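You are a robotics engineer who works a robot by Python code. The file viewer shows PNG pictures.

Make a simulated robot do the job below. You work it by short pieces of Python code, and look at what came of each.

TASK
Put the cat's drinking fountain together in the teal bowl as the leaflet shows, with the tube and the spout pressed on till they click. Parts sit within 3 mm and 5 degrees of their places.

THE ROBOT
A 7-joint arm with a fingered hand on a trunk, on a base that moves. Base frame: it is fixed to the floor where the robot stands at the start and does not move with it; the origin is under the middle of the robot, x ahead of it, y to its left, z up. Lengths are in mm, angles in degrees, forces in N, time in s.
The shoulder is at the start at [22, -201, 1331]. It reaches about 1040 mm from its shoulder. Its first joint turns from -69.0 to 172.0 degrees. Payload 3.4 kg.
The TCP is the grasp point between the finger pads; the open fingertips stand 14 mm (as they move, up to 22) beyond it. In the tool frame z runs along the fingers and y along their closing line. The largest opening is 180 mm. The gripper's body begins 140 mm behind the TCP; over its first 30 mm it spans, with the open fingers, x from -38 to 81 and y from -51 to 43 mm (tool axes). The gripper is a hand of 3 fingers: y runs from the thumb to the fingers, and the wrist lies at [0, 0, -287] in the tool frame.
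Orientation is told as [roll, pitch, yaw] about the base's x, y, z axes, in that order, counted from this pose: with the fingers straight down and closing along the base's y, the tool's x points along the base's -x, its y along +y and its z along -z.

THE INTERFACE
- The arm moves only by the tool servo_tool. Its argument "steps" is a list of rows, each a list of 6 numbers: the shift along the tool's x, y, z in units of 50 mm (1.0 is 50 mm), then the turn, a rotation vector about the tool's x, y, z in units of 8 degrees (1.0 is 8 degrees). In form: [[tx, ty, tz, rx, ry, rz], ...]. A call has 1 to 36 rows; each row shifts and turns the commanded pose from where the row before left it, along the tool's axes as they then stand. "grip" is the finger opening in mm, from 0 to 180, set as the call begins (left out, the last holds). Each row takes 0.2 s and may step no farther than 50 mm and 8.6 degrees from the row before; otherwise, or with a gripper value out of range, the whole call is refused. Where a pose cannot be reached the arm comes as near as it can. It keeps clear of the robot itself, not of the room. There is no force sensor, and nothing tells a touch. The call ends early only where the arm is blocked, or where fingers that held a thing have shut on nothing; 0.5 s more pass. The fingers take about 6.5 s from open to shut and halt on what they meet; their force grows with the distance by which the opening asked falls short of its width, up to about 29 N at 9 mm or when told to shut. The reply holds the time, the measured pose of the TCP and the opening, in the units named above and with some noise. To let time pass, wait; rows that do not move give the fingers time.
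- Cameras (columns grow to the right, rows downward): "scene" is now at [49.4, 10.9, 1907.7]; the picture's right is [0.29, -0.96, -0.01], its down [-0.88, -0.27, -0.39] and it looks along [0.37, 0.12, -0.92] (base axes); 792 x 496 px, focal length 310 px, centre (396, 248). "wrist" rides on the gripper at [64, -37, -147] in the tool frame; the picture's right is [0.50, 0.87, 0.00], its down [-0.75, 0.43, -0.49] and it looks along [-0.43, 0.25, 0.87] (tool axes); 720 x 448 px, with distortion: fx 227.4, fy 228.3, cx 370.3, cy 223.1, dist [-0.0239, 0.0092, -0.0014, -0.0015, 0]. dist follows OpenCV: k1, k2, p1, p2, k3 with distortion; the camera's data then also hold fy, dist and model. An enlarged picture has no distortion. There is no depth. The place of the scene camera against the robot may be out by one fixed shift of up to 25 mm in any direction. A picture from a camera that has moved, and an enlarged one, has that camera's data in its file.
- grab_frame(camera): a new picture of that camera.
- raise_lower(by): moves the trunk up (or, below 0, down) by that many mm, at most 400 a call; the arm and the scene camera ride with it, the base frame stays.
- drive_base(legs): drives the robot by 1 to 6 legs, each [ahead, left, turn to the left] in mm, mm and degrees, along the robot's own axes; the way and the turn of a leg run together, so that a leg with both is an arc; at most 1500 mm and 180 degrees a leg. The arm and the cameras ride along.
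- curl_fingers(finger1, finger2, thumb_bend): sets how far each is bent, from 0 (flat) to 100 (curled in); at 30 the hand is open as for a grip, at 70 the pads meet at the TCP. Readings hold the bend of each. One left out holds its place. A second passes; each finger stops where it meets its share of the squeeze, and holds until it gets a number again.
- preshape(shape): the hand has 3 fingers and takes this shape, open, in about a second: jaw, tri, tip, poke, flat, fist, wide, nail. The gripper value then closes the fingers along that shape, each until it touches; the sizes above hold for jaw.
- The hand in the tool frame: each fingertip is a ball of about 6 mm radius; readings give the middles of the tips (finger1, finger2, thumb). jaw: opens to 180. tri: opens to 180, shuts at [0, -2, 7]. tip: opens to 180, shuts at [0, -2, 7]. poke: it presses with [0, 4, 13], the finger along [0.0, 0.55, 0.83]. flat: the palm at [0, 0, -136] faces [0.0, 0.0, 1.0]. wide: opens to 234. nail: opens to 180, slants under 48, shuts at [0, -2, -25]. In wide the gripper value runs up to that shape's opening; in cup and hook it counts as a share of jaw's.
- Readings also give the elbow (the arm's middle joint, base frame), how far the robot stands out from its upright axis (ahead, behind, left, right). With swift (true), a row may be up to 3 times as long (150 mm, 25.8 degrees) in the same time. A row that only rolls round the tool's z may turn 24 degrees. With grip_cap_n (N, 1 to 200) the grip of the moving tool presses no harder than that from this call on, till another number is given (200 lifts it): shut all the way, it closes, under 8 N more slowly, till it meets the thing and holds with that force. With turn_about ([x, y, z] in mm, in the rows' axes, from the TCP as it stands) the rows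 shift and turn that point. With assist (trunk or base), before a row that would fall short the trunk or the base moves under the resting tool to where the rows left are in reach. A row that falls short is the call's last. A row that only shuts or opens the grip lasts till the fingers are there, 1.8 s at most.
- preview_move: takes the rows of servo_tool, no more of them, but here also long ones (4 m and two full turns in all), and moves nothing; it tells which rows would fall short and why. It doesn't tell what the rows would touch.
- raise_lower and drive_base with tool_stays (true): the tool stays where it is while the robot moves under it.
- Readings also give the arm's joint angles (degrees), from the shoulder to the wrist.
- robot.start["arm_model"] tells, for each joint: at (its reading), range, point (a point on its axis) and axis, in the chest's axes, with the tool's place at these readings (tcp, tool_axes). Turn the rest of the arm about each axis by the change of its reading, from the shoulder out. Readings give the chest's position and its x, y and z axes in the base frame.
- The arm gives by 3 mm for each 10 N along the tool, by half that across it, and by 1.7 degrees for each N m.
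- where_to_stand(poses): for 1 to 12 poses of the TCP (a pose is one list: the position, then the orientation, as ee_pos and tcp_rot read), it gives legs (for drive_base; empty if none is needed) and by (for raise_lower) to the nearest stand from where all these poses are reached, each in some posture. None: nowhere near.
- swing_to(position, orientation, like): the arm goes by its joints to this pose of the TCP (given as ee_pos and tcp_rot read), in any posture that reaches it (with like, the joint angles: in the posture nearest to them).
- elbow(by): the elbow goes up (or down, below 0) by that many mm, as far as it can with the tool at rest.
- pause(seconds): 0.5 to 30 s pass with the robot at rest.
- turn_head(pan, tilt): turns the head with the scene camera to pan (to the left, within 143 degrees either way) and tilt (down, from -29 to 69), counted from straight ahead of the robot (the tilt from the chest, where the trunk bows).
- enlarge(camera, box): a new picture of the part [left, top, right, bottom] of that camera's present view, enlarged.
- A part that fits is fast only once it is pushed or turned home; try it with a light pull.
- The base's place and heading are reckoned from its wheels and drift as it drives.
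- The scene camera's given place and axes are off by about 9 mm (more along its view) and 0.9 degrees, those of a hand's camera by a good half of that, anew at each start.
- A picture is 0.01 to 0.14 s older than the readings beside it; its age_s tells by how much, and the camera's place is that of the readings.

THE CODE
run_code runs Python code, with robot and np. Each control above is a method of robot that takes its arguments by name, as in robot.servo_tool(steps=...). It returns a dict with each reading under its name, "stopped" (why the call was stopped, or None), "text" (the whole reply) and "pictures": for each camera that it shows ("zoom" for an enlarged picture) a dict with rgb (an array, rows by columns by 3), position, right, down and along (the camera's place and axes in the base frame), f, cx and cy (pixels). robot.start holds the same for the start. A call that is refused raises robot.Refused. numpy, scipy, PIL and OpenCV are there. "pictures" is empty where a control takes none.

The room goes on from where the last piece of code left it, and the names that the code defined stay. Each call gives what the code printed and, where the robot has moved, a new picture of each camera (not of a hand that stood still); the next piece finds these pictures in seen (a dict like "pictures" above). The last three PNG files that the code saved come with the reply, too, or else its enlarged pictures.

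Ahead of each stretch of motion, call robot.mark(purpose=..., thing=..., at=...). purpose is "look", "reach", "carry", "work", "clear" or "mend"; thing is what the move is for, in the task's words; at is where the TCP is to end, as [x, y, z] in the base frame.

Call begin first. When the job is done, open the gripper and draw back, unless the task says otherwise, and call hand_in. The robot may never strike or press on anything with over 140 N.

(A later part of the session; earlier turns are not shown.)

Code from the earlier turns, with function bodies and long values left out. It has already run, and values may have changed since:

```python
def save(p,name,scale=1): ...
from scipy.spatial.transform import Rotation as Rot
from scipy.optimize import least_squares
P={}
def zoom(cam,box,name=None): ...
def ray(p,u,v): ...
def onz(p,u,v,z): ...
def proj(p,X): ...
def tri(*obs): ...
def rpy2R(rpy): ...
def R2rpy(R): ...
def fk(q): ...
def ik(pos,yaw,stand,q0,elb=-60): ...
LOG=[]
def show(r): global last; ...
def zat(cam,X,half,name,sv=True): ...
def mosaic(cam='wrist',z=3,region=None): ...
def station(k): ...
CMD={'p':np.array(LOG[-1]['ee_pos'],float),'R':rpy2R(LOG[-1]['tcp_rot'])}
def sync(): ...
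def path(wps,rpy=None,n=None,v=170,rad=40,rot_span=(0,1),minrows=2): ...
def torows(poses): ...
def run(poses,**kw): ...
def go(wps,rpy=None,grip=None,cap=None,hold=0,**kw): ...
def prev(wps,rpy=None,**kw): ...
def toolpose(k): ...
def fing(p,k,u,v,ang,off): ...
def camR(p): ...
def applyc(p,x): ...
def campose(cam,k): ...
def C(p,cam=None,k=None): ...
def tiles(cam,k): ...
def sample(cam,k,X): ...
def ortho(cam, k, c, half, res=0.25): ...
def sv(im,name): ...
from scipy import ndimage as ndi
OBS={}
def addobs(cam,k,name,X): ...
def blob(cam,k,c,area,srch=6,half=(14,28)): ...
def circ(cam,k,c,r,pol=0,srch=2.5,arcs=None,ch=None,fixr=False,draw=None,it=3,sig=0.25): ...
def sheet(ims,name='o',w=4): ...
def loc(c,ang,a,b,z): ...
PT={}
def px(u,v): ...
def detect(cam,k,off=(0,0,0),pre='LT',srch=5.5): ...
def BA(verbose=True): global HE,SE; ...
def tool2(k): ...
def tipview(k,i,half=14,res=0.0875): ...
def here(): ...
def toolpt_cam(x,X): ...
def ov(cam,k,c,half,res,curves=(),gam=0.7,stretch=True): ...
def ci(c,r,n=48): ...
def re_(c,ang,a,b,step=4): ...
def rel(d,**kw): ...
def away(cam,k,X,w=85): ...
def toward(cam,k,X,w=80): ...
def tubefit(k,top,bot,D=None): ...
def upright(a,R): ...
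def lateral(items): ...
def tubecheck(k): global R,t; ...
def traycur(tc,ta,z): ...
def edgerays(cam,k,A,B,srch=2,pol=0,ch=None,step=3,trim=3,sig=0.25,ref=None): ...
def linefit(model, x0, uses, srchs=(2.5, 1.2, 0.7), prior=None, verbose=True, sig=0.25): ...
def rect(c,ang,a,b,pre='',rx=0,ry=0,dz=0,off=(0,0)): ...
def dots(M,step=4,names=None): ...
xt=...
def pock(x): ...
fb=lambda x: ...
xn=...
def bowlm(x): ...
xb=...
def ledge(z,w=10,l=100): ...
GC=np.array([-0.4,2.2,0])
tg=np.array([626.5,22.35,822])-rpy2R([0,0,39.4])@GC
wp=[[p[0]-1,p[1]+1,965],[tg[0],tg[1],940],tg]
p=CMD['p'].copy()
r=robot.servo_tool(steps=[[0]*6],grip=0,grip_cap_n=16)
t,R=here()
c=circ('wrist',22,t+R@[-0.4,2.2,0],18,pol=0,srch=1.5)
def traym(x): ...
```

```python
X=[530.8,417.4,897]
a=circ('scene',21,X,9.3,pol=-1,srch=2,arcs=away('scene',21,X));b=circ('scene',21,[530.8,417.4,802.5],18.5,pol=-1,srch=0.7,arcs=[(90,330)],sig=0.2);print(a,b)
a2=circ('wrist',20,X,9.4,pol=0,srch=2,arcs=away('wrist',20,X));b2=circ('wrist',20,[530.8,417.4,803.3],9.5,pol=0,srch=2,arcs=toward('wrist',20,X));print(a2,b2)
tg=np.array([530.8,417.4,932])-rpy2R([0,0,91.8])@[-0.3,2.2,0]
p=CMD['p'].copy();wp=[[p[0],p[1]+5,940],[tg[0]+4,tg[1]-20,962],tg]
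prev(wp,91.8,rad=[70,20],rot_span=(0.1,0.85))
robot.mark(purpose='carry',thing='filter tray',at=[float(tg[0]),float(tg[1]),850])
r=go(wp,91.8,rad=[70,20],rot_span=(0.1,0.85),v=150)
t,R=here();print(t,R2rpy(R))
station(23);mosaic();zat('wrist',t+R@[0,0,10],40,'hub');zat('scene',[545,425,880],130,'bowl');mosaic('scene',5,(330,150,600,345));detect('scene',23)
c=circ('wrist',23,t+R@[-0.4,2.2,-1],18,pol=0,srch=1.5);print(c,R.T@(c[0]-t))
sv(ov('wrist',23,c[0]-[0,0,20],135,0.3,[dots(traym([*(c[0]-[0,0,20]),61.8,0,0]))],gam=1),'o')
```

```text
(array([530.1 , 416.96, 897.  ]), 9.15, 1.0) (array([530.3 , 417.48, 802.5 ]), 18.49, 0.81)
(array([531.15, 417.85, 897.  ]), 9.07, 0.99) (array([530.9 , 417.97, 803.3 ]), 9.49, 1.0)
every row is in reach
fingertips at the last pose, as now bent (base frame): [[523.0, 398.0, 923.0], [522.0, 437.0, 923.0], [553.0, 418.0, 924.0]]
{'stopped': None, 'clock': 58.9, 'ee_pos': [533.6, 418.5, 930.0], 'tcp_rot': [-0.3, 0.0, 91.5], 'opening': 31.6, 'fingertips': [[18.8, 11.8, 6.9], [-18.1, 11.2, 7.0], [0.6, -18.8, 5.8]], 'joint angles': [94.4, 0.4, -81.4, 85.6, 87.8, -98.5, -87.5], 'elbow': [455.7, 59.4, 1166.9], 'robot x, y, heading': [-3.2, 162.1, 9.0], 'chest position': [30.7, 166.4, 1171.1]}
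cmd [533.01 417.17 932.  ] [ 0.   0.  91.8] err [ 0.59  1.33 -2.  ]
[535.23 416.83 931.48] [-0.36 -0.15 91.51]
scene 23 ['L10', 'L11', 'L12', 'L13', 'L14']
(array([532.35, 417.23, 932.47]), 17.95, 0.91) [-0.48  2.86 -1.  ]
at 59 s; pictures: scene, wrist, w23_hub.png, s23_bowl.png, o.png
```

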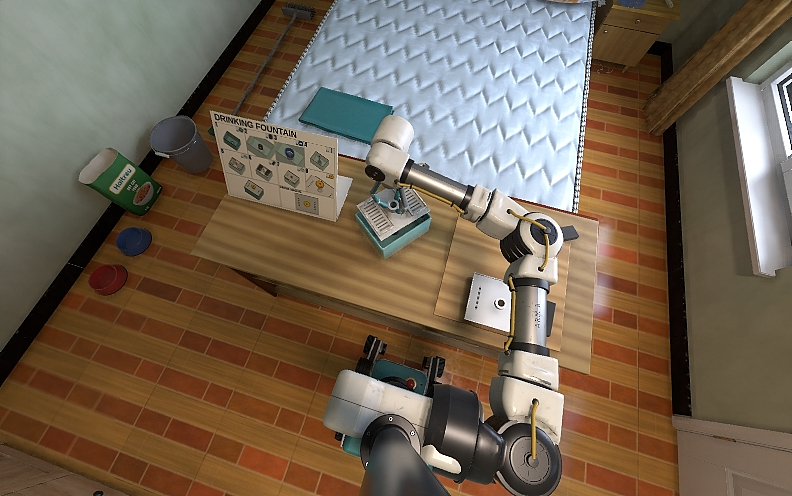

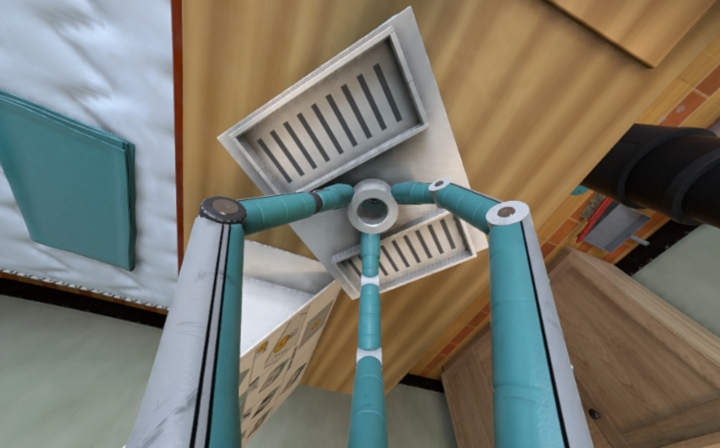

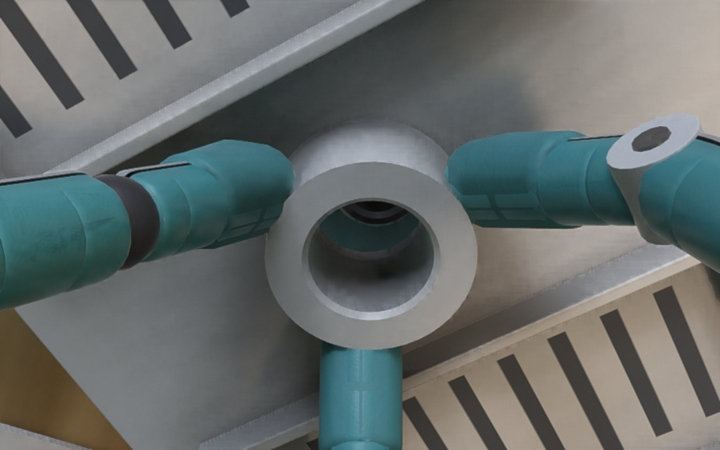

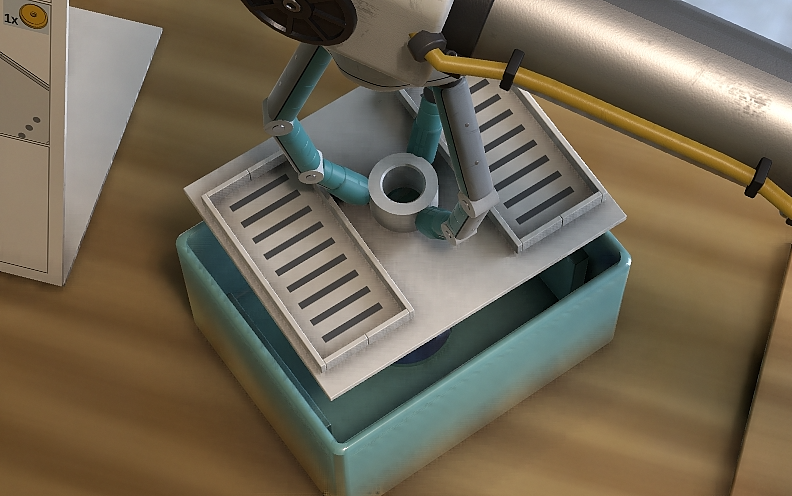

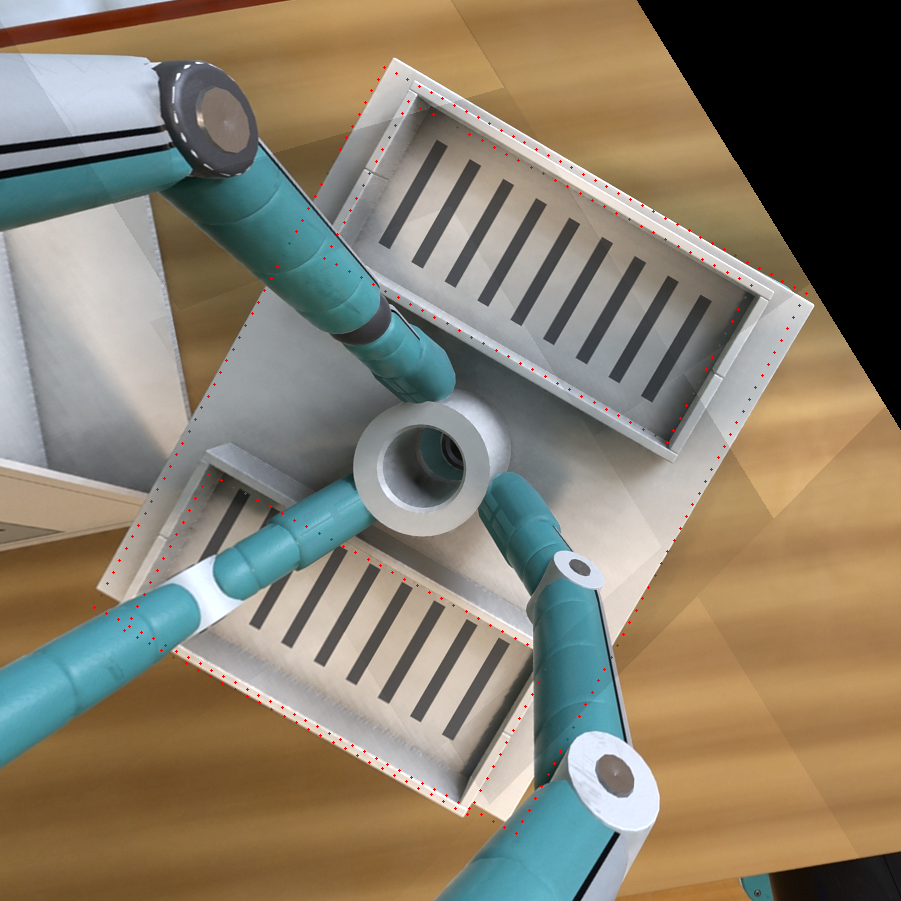

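```python
cc=c[0]-[0,0,20]
def opx(c,half,res,u,v):
    hx,hy=half if hasattr(half,'__len__') else (half,half);return np.array([c[0]+hx-v*res,c[1]+hy-u*res,c[2]])
def posefit(x0,pts):
    # pts: (cam,k,Xseen,local)
    def f(x):
        Rm=Rot.from_euler('z',x[3],degrees=True).as_matrix()@Rot.from_euler('xy',x[4:6],degrees=True).as_matrix();out=[]
        for cam,k,X,l in pts:
            o,_=campose(cam,k);d=X-o;d/=np.linalg.norm(d);out.append(np.cross(d,x[:3]+Rm@l-o))
        return np.concatenate(out)
    s=least_squares(f,x0);print('res',np.abs(s.fun).max().round(2));return s.x
pts=[('wrist',23,opx(cc,135,0.3,*uv),l) for uv,l in [((393,58),[71.8,-91.9,0]),((813,303),[-71.8,-91.9,0]),((97,586),[71.8,91.9,0]),((510,824),[-71.8,91.9,0])]]+[('wrist',23,c[0],[0,0,20])]
x0=posefit([*cc,61.8,0,0],pts);print(x0)
uw=[('wrist',23,'o'+e) for e in ['a+','a-','b-']]+[('wrist',23,e,1) for e in ['qa-','qb-','qb+']]
xw=linefit(traym,x0,uw,srchs=(1.0,0.6));print('wrist',xw)
us=[('scene',23,'o'+e) for e in ['a+','a-','b+']]
xs=linefit(traym,xw,us,srchs=(2.5,1.0,0.6),prior=np.array([3,3,0.02,1,0.02,0.02]));print('scene',xs)
def trR(x):return Rot.from_euler('z',x[3],degrees=True).as_matrix()@Rot.from_euler('xy',x[4:6],degrees=True).as_matrix()
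hs=circ('scene',23,xs[:3]+trR(xs)@[0,0,20],18,pol=-1,srch=1);print(hs,xs[:3]+trR(xs)@[0,0,20],xw[:3]+trR(xw)@[0,0,20])
zat('wrist',t+R@[0,0,20],10,'hub2',0)
sv(np.hstack([ov('scene',23,[531,417,880],150,0.375,[dots(traym(xs)),dots(bowlm(xb),names=['oa+','ob+'])],gam=1),ov('wrist',23,[531,417.4,897],20,0.05,[ci([531,417.4,897],9.4),ci([531,417.4,896.5],6.35),ci(xw[:3]+trR(xw)@[0,0,-2],10.5)],gam=0.6)]),'o')
```

```text
res 0.6
[533.15 416.85 912.47  59.87  -1.62  -0.33]
[('w23', 'oa+', 0.0, 0.9), ('w23', 'oa-', -0.0, 0.9), ('w23', 'ob-', 0.14, 1.0), ('w23', 'qa-', -0.01, 1.0), ('w23', 'qb-', -0.11, 1.0), ('w23', 'qb+', -0.07, 0.8)]
wrist [533.08 416.56 912.53  59.66  -1.64  -1.14]
[('s23', 'oa+', -0.46, 0.2), ('s23', 'oa-', 0.04, 1.0), ('s23', 'ob+', 0.01, 1.0)]
scene [531.16 416.17 912.53  59.61  -1.63  -1.16]
(array([531.55, 416.91, 932.52]), 18.15, 0.86) [530.46 416.11 932.52] [532.38 416.51 932.52]
at 59 s; pictures: o.png
```

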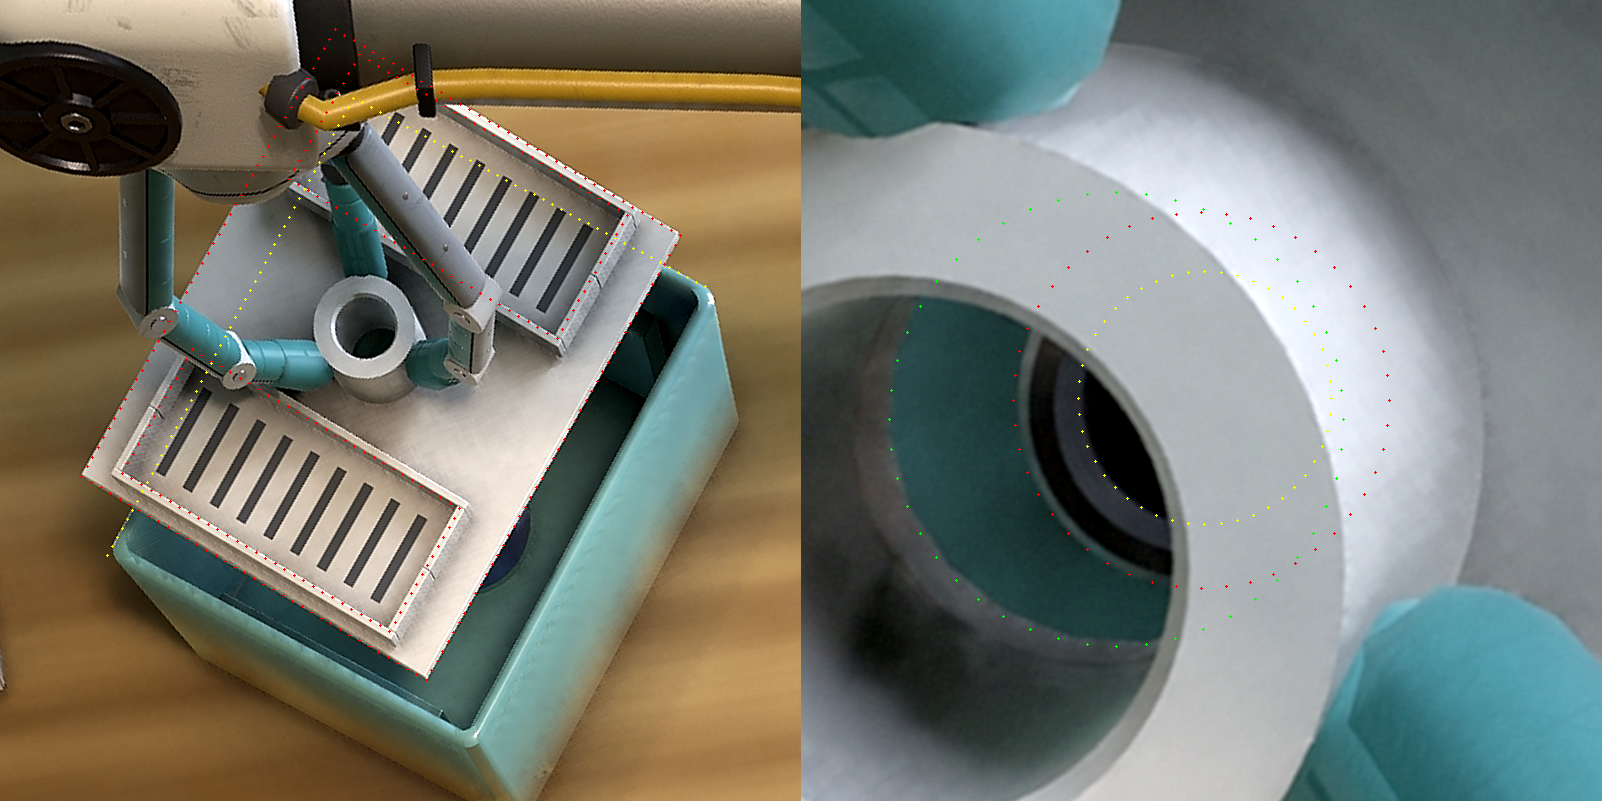

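```python
Rz=lambda a:Rot.from_euler('z',a,degrees=True).as_matrix()
seenT=[nm for nm in PT if nm[0]=='T' and len(nm)==3 and sum(o[2]==nm for o in OBS)>=2]
for nm in seenT:print(nm,Rz(-xt[2])@(PT[nm]-[xt[0],xt[1],773.95]),end='; ')
TL={'%d%d'%(j,i):np.array([1.9+(i-4)*11.25,s*59.95,0.05]) for j,s in enumerate((-1,1)) for i in range(9)}
def blob2(cam,k,c,ang):
    a=np.arange(-5.5,5.51,0.1);b=np.arange(-22,22.01,0.1);A,B=np.meshgrid(a,b,indexing='ij');Rm=ang
    X=c+A[...,None]*Rm[:,0]+B[...,None]*Rm[:,1];im=sample(cam,k,X).astype(float);g=im[...,0]
    core=im[50:60,70:370].reshape(-1,3)
    if (np.abs(im[15:95,30:-30,1]-im[15:95,30:-30,0])/(im[15:95,30:-30,1]+20)>0.22).mean()>0.01 or g.min()==0:return None
    pa=ndi.gaussian_filter1d(g[:,90:350].mean(1),2,order=1);i0,i1=pa.argmin(),pa.argmax()
    if not 2.3<a[i1]-a[i0]<4.5:return None
    pb=ndi.gaussian_filter1d(g[i0+7:i1-6].mean(0),2,order=1);j0,j1=20+pb[20:80].argmin(),360+pb[360:420].argmax()
    if not 33<b[j1]-b[j0]<35.2:return None
    return c+(a[i0]+a[i1])/2*Rm[:,0]+(b[j0]+b[j1])/2*Rm[:,1]
def slots(cam,k,x):
    Rm=trR(x);out=[]
    for nm,l in TL.items():
        X=blob2(cam,k,x[:3]+Rm@l,Rm)
        if X is not None:out.append((cam,k,X,l))
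    print(cam,k,len(out));return out
sw=slots('wrist',23,xw)+[('wrist',23,c[0],np.array([0,0,20.]))]*3;ss=slots('scene',23,xs)+[('scene',23,hs[0],np.array([0,0,20.]))]*3
xw=posefit(xw,sw);print(xw);xs2=posefit(xs,ss);print(xs2);xj=posefit(xw,sw+ss);print(xj)
tw=circ('wrist',23,[531.2,417.5,897],9.45,pol=1,srch=0.8,arcs=[(85,165)],fixr=True);print(tw)
bw=circ('wrist',23,xw[:3]+trR(xw)@[0,0,-2],10.5,pol=0,srch=0.8,arcs=[(65,180)],fixr=True);print(bw)
```

```text
T01 [-31.56 -59.95   0.09]; T02 [-31.56 -59.93   0.09]; T03 [ -9.11 -59.88   0.08]; T04 [  2.05 -59.89   0.09]; T05 [ 13.38 -59.85   0.1 ]; T06 [ 24.56 -59.82   0.07]; T07 [ 35.82 -59.79   0.09]; T08 [ 47.12 -59.73   0.08]; T11 [-31.63  60.02   0.09]; T13 [-9.15 60.08  0.1 ]; T14 [ 2.01 60.    0.09]; T15 [13.35 59.97  0.09]; T16 [24.48 60.21  0.09]; T17 [24.48 60.25  0.09]; T18 [46.95 60.22  0.09]; wrist 23 14
scene 23 11
res 0.07
[533.07 417.04 912.92  59.65  -1.55  -0.79]
res 0.15
[533.1  417.42 910.95  59.59  -1.7   -0.76]
res 0.49
[532.79 417.24 912.03  59.71  -1.54  -0.76]
(array([531.25, 416.67, 897.  ]), 9.45, 1.0)
(array([533.63, 416.37, 910.92]), 10.5, 1.0)
at 59 s; pictures: none, as the robot has not moved
```

```python
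for k in [('scene',2,'T02'),('scene',13,'T02'),('scene',21,'T02'),('wrist',3,'T02')]+[o for o in OBS if o[2]=='T17']:OBS.pop(k,None)
for cam,k,es in [('scene',21,['a+','b+']),('scene',13,['a+','b+']),('wrist',20,['a+','b+','a-']),('wrist',16,['a+','b+','a-'])]:
    print(linefit(bowlm,xb,[(cam,k,'o'+e,1,[1,-0.5,-0.5]) for e in es],srchs=(3,1.2,0.7),prior=np.array([5,5,2,.01,1,.01,.01])))
def movepart(xfrom_c,Rcorr,newc,t):
    # tool pose after turning the held part by Rcorr and taking its centre to newc (t: measured TCP in the same frame)
    return CMD['p']+(np.array(newc)+Rcorr@(t-xfrom_c))-t, Rcorr@CMD['R']
Rc=Rz(61.8)@trR(np.r_[0,0,0,59.65,-1.57,-0.78]).T
p1,R1=movepart(xw[:3],Rc,xw[:3]+[-2.0,-0.4,-4],t);print(p1,R2rpy(R1))
```

```text
[('s21', 'oa+', -0.0, 1.0), ('s21', 'ob+', -0.0, 1.0)]
[532.12 419.23 -28.23 861.42 198.98 152.88   4.5 ]
[('s13', 'oa+', 0.0, 1.0), ('s13', 'ob+', 0.0, 1.0)]
[531.92 419.16 -28.22 861.42 198.97 152.88   4.5 ]
[('w20', 'oa+', 0.0, 0.9), ('w20', 'ob+', -0.0, 1.0), ('w20', 'oa-', -0.01, 0.9)]
[532.88 420.13 -28.22 861.42 199.22 152.88   4.5 ]
[('w16', 'oa+', -0.0, 1.0), ('w16', 'ob+', 0.0, 0.9), ('w16', 'oa-', -0.0, 1.0)]
[532.96 418.87 -28.24 861.42 198.85 152.88   4.5 ]
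[531.58 416.83 927.92] [ 1.74 -0.18 93.96]
at 59 s; pictures: none, as the robot has not moved
```

```python
lin=R.T@(xw[:3]-t);Rin=R.T@trR(xw)
r=go([p1,p1+[0,0,-37]],R2rpy(R1),n=11,rad=1,rot_span=(0,0.12))
def x_of(c,Rm):
    e=Rot.from_matrix(Rm).as_euler('xyz',degrees=True);return np.r_[c,e[2],e[0],e[1]]
def traycheck(k):
    global t,R,xw,xs,lin,Rin
    t,R=here();print(t,R2rpy(R))
    station(k);mosaic(region=(150,0,570,360));zat('wrist',t+R@[0,0,0],40,'hub',0);zat('scene',[545,425,860],130,'bowl');mosaic('scene',5,(330,150,600,345))
    x0=x_of(t+R@lin,R@Rin)
    xw=posefit(x0,slots('wrist',k,x0));print('wrist',xw);xs=posefit(x0,slots('scene',k,xw));print('scene',xs)
    lin=R.T@(xw[:3]-t);Rin=R.T@trR(xw);print('in hand',lin)
    sv(ov('wrist',k,[531,417.4,862],135,0.27,[],gam=1),'o')
traycheck(24)
```

```text
{'stopped': None, 'clock': 61.4, 'ee_pos': [531.2, 417.7, 889.5], 'tcp_rot': [1.4, 0.0, 93.7], 'opening': 30.9, 'fingertips': [[18.8, 11.8, 6.9], [-18.1, 11.2, 7.0], [0.6, -18.8, 5.8]], 'joint angles': [90.9, 0.3, -83.1, 84.6, 86.1, -96.5, -90.9], 'elbow': [450.7, 60.4, 1143.1], 'robot x, y, heading': [-3.2, 162.2, 9.0], 'chest position': [30.6, 166.4, 1171.1]}
cmd [531.58 416.83 890.92] [ 1.74 -0.18 93.96] err [-0.38  0.87 -1.42]
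[533.26 416.99 888.97] [ 1.32 -0.05 93.78]
wrist 24 14
res 0.09
wrist [530.31 416.99 870.37  62.31   0.18   0.59]
scene 24 11
res 0.05
scene [530.34 417.31 869.98  62.26   0.05   0.79]
in hand [-0.18  2.52 18.66]
at 61 s; pictures: scene, wrist, s24_bowl.png, o.png
```

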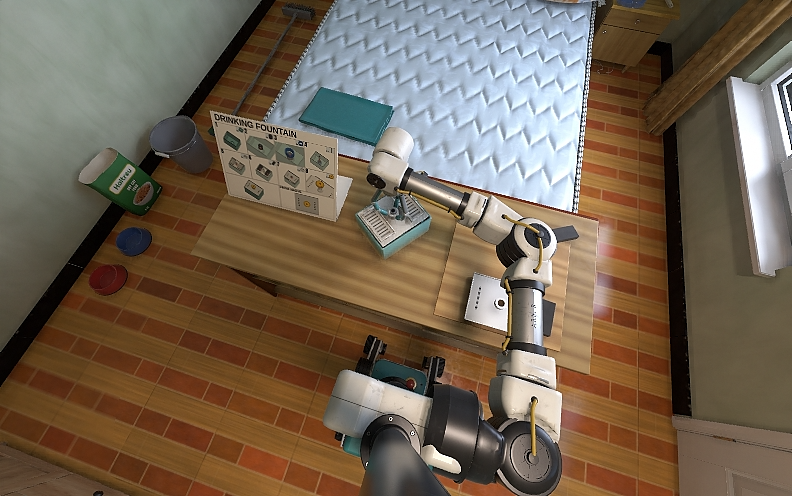

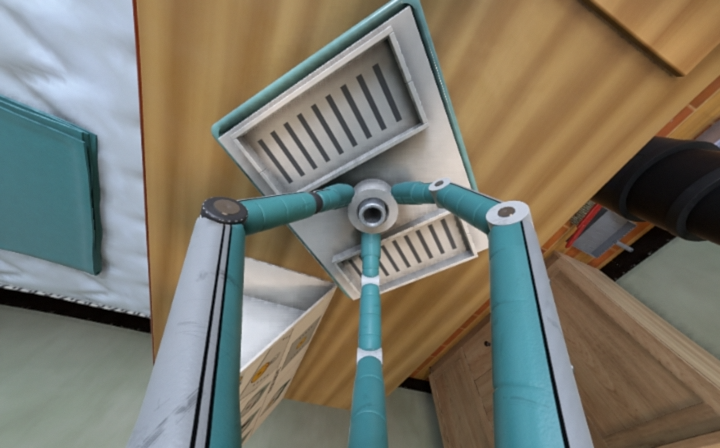

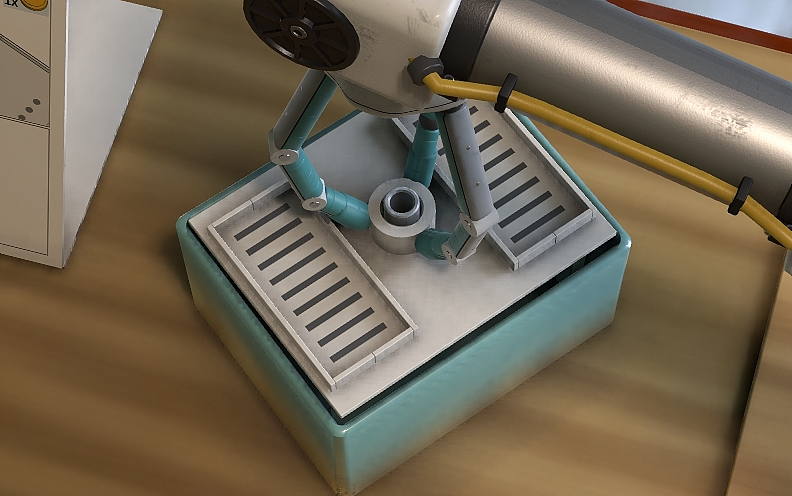

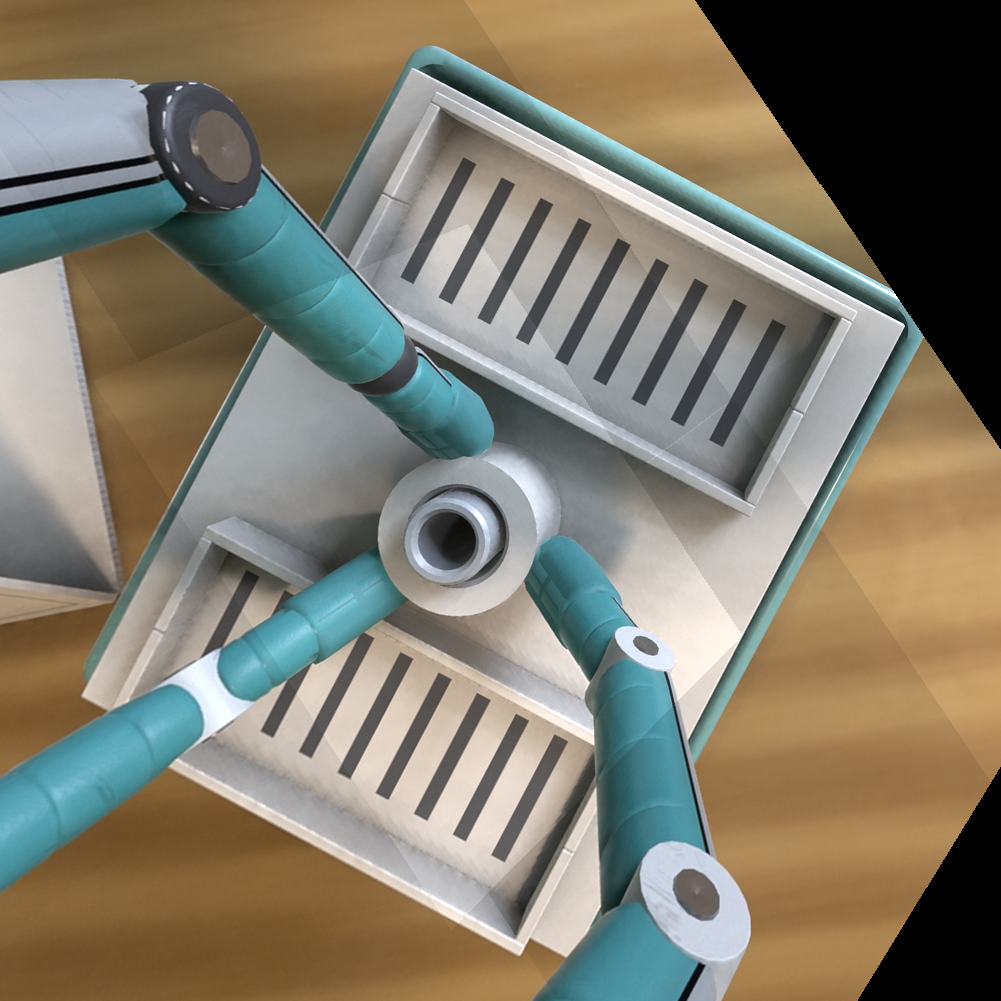

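```python
def ledm(x):return {**rect([x[0],x[1],x[2]],-28.22,2*x[3],x[4],'i'),**rect([x[0],x[1],x[2]],-28.22,10,x[4],'p',off=(x[3]+5,0)),**rect([x[0],x[1],x[2]],-28.22,10,x[4],'q',off=(-x[3]-5,0))}
X1,e=tri((C('s21_bowl'),472,101),(C(P['w16'],'wrist',16),261,181));print(X1,e)
o_=lambda u,v:opx([531,417.5,850],135,0.33,u,v)
def tri3(*items):
    A=np.zeros((3,3));b=np.zeros(3)
    for cam,k,X in items:
        o,_=campose(cam,k);d=X-o;d/=np.linalg.norm(d);M=np.eye(3)-np.outer(d,d);A+=M;b+=M@o
    return np.linalg.solve(A,b)
for a,b in [((675,288),(1479-819,278)),((690,263),(1493-819,251)),((416,152),(1245-819,151))]:
    X=tri3(('scene',13,o_(*a)),('wrist',6,o_(*b)));print(X,Rz(28.22)@(X-[531,417.5,0]))
```

```text
[644.13 428.44 800.89] [0.9, 0.9]
[578.35 333.12 834.15] [ 81.62 -51.96 834.15]
[589.05 328.27 829.91] [ 93.35 -51.17 829.91]
[623.32 418.2  835.4 ] [ 81.02  44.27 835.4 ]
at 61 s; pictures: none, as the robot has not moved
```

```python
cL=np.array([583,333,830.])
ims=[]
for cam,k in [('scene',13),('wrist',6),('wrist',7),('wrist',20)]:
    ims.append(ov(cam,k,cL,24,0.12,[[cL]],gam=0.6))
cL2=loc([531,417.5],-28.22,-88,49,830)
for cam,k in [('wrist',13),('wrist',6),('wrist',7),('wrist',20)]:
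    ims.append(ov(cam,k,cL2,24,0.12,[[cL2]],gam=0.6))
sheet(ims)
```

```text
at 61 s; pictures: o.png
```

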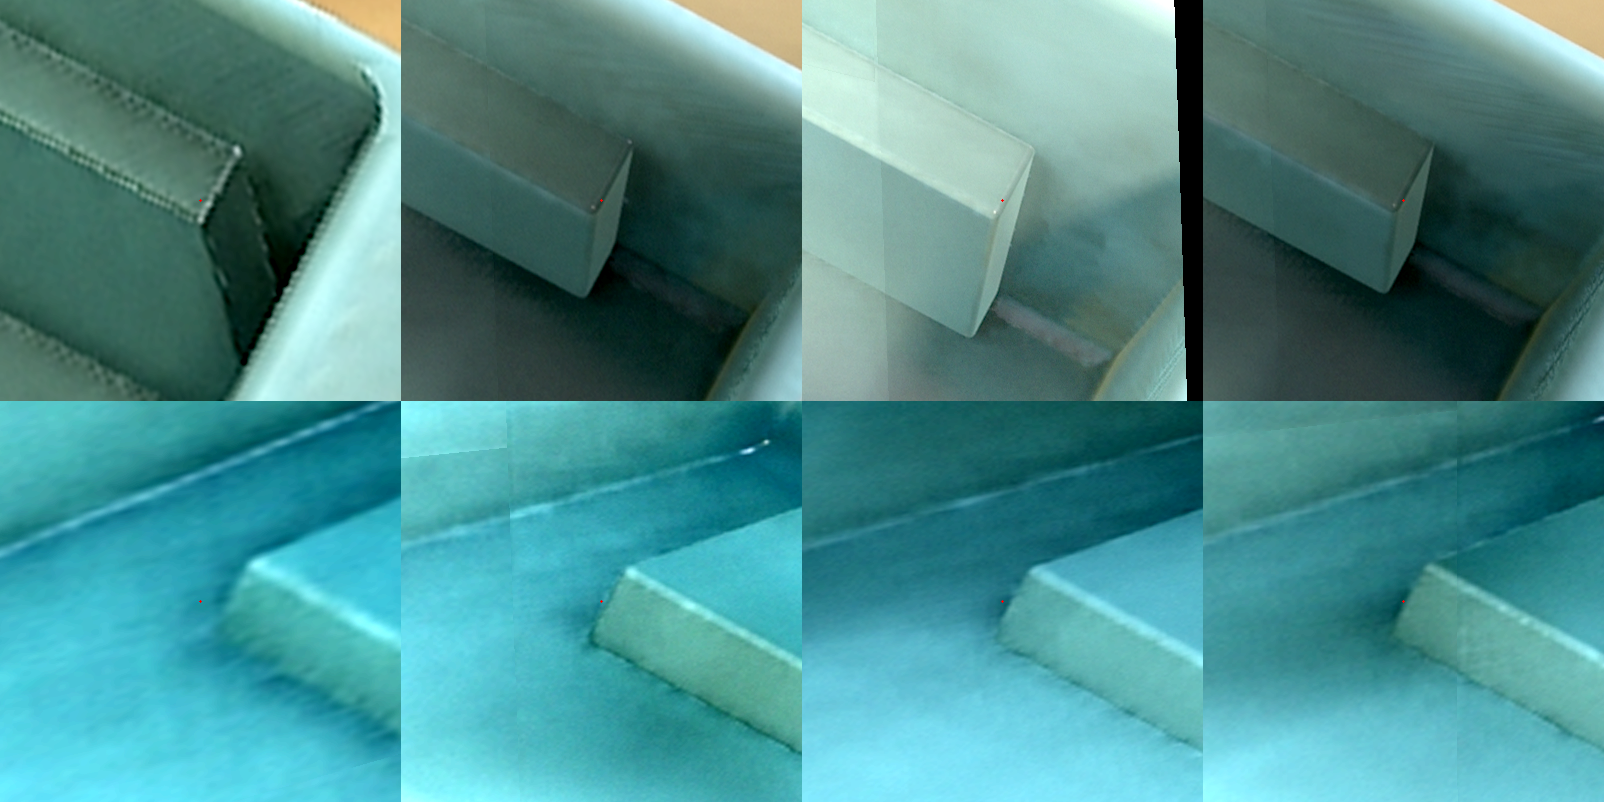

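```python
Rc=Rz(61.75)@trR(np.r_[0,0,0,62.3,0.12,0.7]).T
p1,R1=movepart(xw[:3],Rc,xw[:3]+[0.3,0.2,-2],t);print(p1,R2rpy(R1))
r=go([p1,p1+[0,0,-38.2]],R2rpy(R1),n=10,rad=1,rot_span=(0,0.06))
traycheck(25)
```

```text
[531.74 416.82 888.95] [ 1.27 -0.71 93.41]
{'stopped': None, 'clock': 63.7, 'ee_pos': [532.2, 417.2, 850.7], 'tcp_rot': [1.1, -0.6, 93.3], 'opening': 31.0, 'fingertips': [[18.8, 11.8, 6.9], [-18.2, 11.7, 7.2], [0.6, -18.8, 5.8]], 'joint angles': [88.3, 1.1, -86.0, 85.2, 83.6, -92.6, -90.5], 'elbow': [452.6, 56.1, 1124.4], 'robot x, y, heading': [-3.2, 162.2, 9.0], 'chest position': [30.7, 165.7, 1171.4]}
cmd [531.74 416.82 850.75] [ 1.27 -0.71 93.41] err [ 0.46  0.38 -0.05]
[532.72 416.51 850.63] [ 1.05 -0.81 93.3 ]
wrist 25 14
res 0.07
wrist [529.82 416.65 832.37  62.07   0.1   -0.09]
scene 25 10
res 0.07
scene [530.36 416.94 831.75  62.    -0.06   0.2 ]
in hand [-0.05  2.55 18.31]
at 64 s; pictures: scene, wrist, s25_bowl.png, o.png
```

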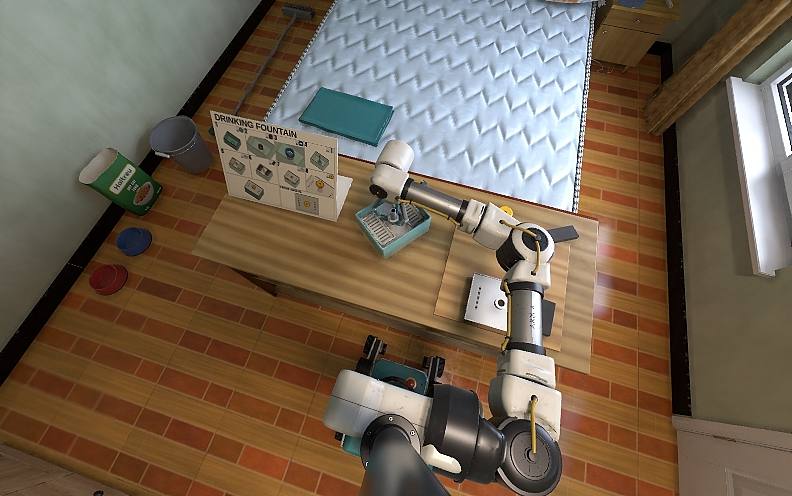

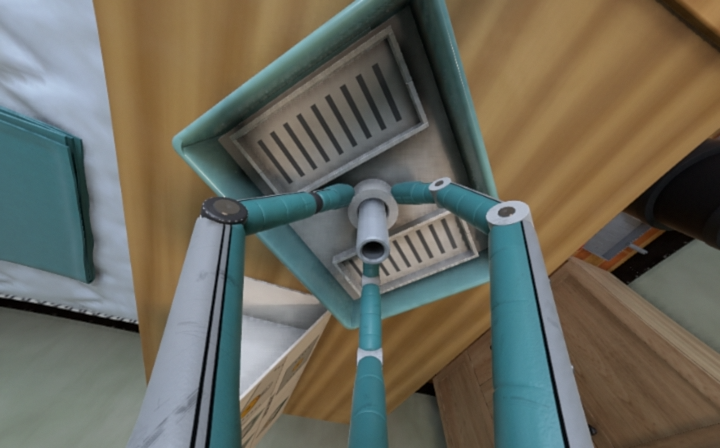

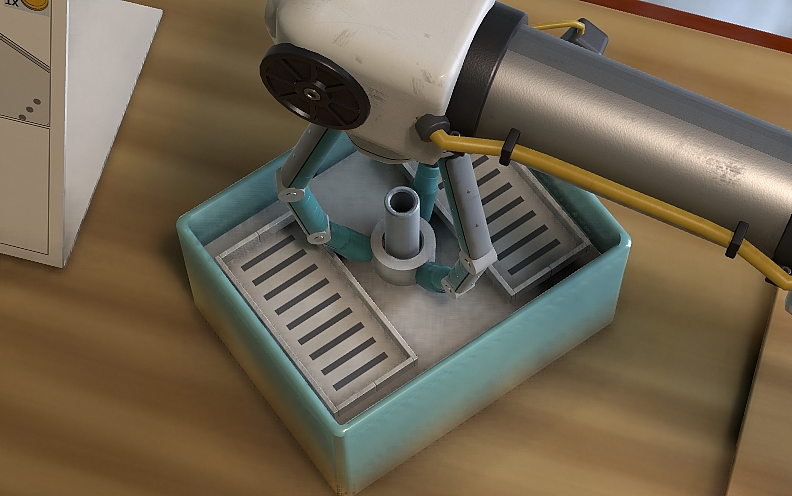

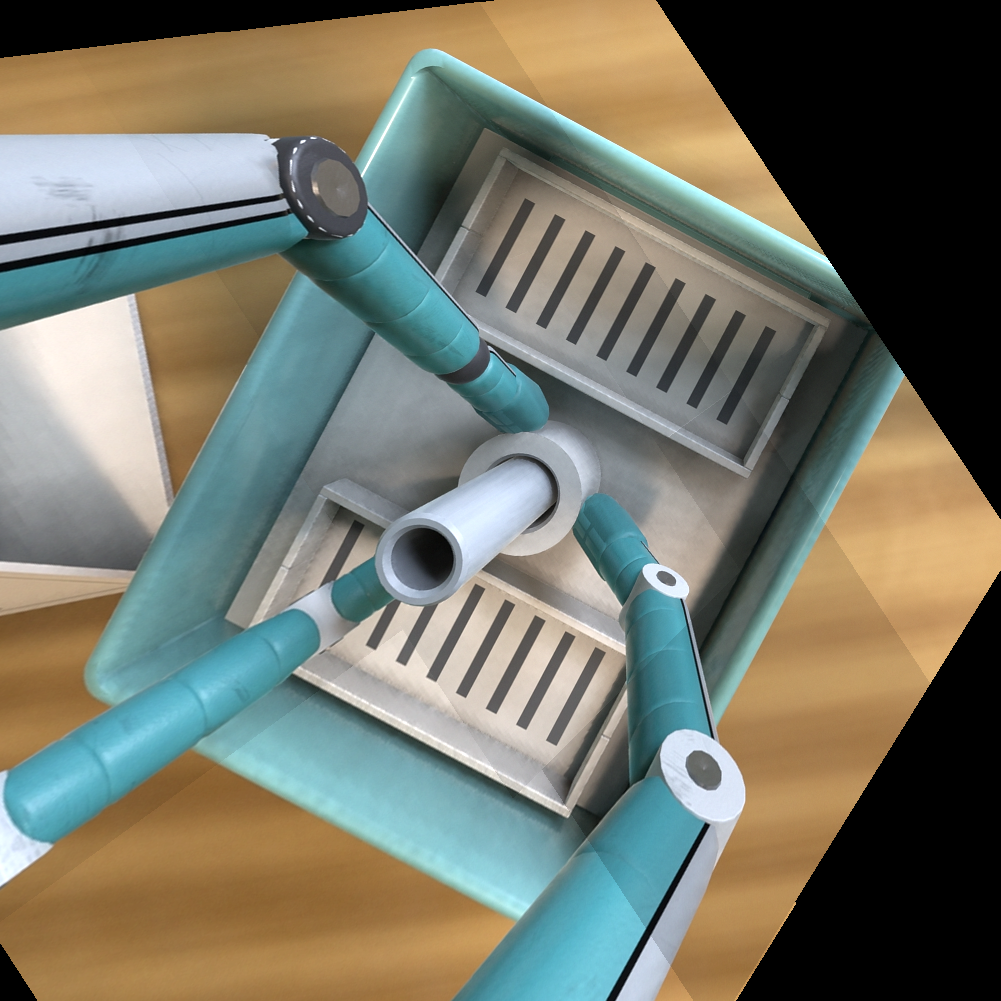

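```python
print([(l['opening'],l['bend']) for l in LOG][::3])
robot.mark(purpose='clear',thing='filter tray',at=[532,417,945])
r=robot.servo_tool(steps=[[0]*6],grip=46);show(r)
tg=np.array([456.2,-149.0,822])-rpy2R([0,0,5.86])@[0,34.7,0]
p=CMD['p'].copy();wp=[[p[0]-1,p[1],965],[tg[0],tg[1],920],tg]
prev(wp,5.86,rad=[35,50],rot_span=(0.1,0.9))
robot.mark(purpose='reach',thing='first filter',at=[float(tg[0]),float(tg[1]),791])
r=go(wp,5.86,rad=[35,50],rot_span=(0.1,0.9),v=170,grip=142)
t,R=here();print(t,R2rpy(R))
station(26);mosaic();zat('wrist',[456,-149,790],70,'nf');zat('scene',[545,425,850],130,'bowl');zat('scene',[755,-122,780],70,'ff',0);zat('wrist',[755,-122,780],70,'ff',0);mosaic('scene',5,(330,170,600,345));detect('wrist',26);detect('scene',26)
xtray=posefit(xs,slots('scene',26,xs));print('tray',xtray)
sv(ov('wrist',26,[456,-149,788],80,0.2,[dots(fb(xn))]),'o')
```

```text
[(179.9, [30.0, 30.0, 30.0]), (55.8, [58.0, 58.0, 58.0]), (35.0, [62.0, 62.0, 63.0]), (74.0, [54.0, 54.0, 53.0]), (53.0, [58.0, 58.0, 59.0]), (66.0, [55.0, 55.0, 56.0]), (15.3, [67.0, 67.0, 67.0]), (15.3, [67.0, 67.0, 67.0]), (46.0, [60.0, 60.0, 60.0]), (31.5, [63.0, 63.0, 63.0]), (31.0, [63.0, 63.0, 63.0])]
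{'stopped': None, 'clock': 65.0, 'ee_pos': [531.4, 417.8, 849.4], 'tcp_rot': [1.2, -0.6, 93.3], 'opening': 45.0, 'fingertips': [[25.0, 14.9, 7.1], [-25.4, 15.2, 6.9], [0.2, -28.5, 6.8]], 'joint angles': [88.2, 1.1, -86.1, 85.3, 83.5, -92.5, -90.5], 'elbow': [452.9, 57.1, 1124.3], 'robot x, y, heading': [-3.2, 162.2, 9.0], 'chest position': [30.6, 165.7, 1171.3]}
every row is in reach
fingertips at the last pose, as now bent (base frame): [[433.0, -170.0, 813.0], [482.0, -165.0, 814.0], [462.0, -211.0, 814.0]]
{'stopped': None, 'clock': 70.8, 'ee_pos': [459.2, -183.1, 820.2], 'tcp_rot': [-0.1, 0.0, 5.8], 'opening': 142.1, 'fingertips': [[66.2, 38.7, 7.8], [-67.6, 38.4, 8.6], [0.6, -77.4, 6.9]], 'joint angles': [80.5, 90.0, -85.9, 134.5, 81.8, -82.4, -41.7], 'elbow': [169.0, -404.3, 1159.7], 'robot x, y, heading': [-3.2, 162.1, 9.0], 'chest position': [30.5, 160.5, 1170.5]}
cmd [ 459.74 -183.52  822.  ] [-0.    0.    5.86] err [-0.54  0.42 -1.8 ]
[ 459.25 -183.04  821.44] [-0.18 -0.19  5.81]
wrist 26 ['L00', 'L01', 'L02', 'L03', 'L04']
scene 26 ['L00', 'L01', 'L02', 'L03', 'L04', 'L10', 'L11', 'L12', 'L13', 'L14']
scene 26 18
res 0.08
tray [532.91 416.67 832.45  61.79   0.08   0.3 ]
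at 71 s; pictures: scene, wrist, w26_nf.png, s26_bowl.png, o.png
```

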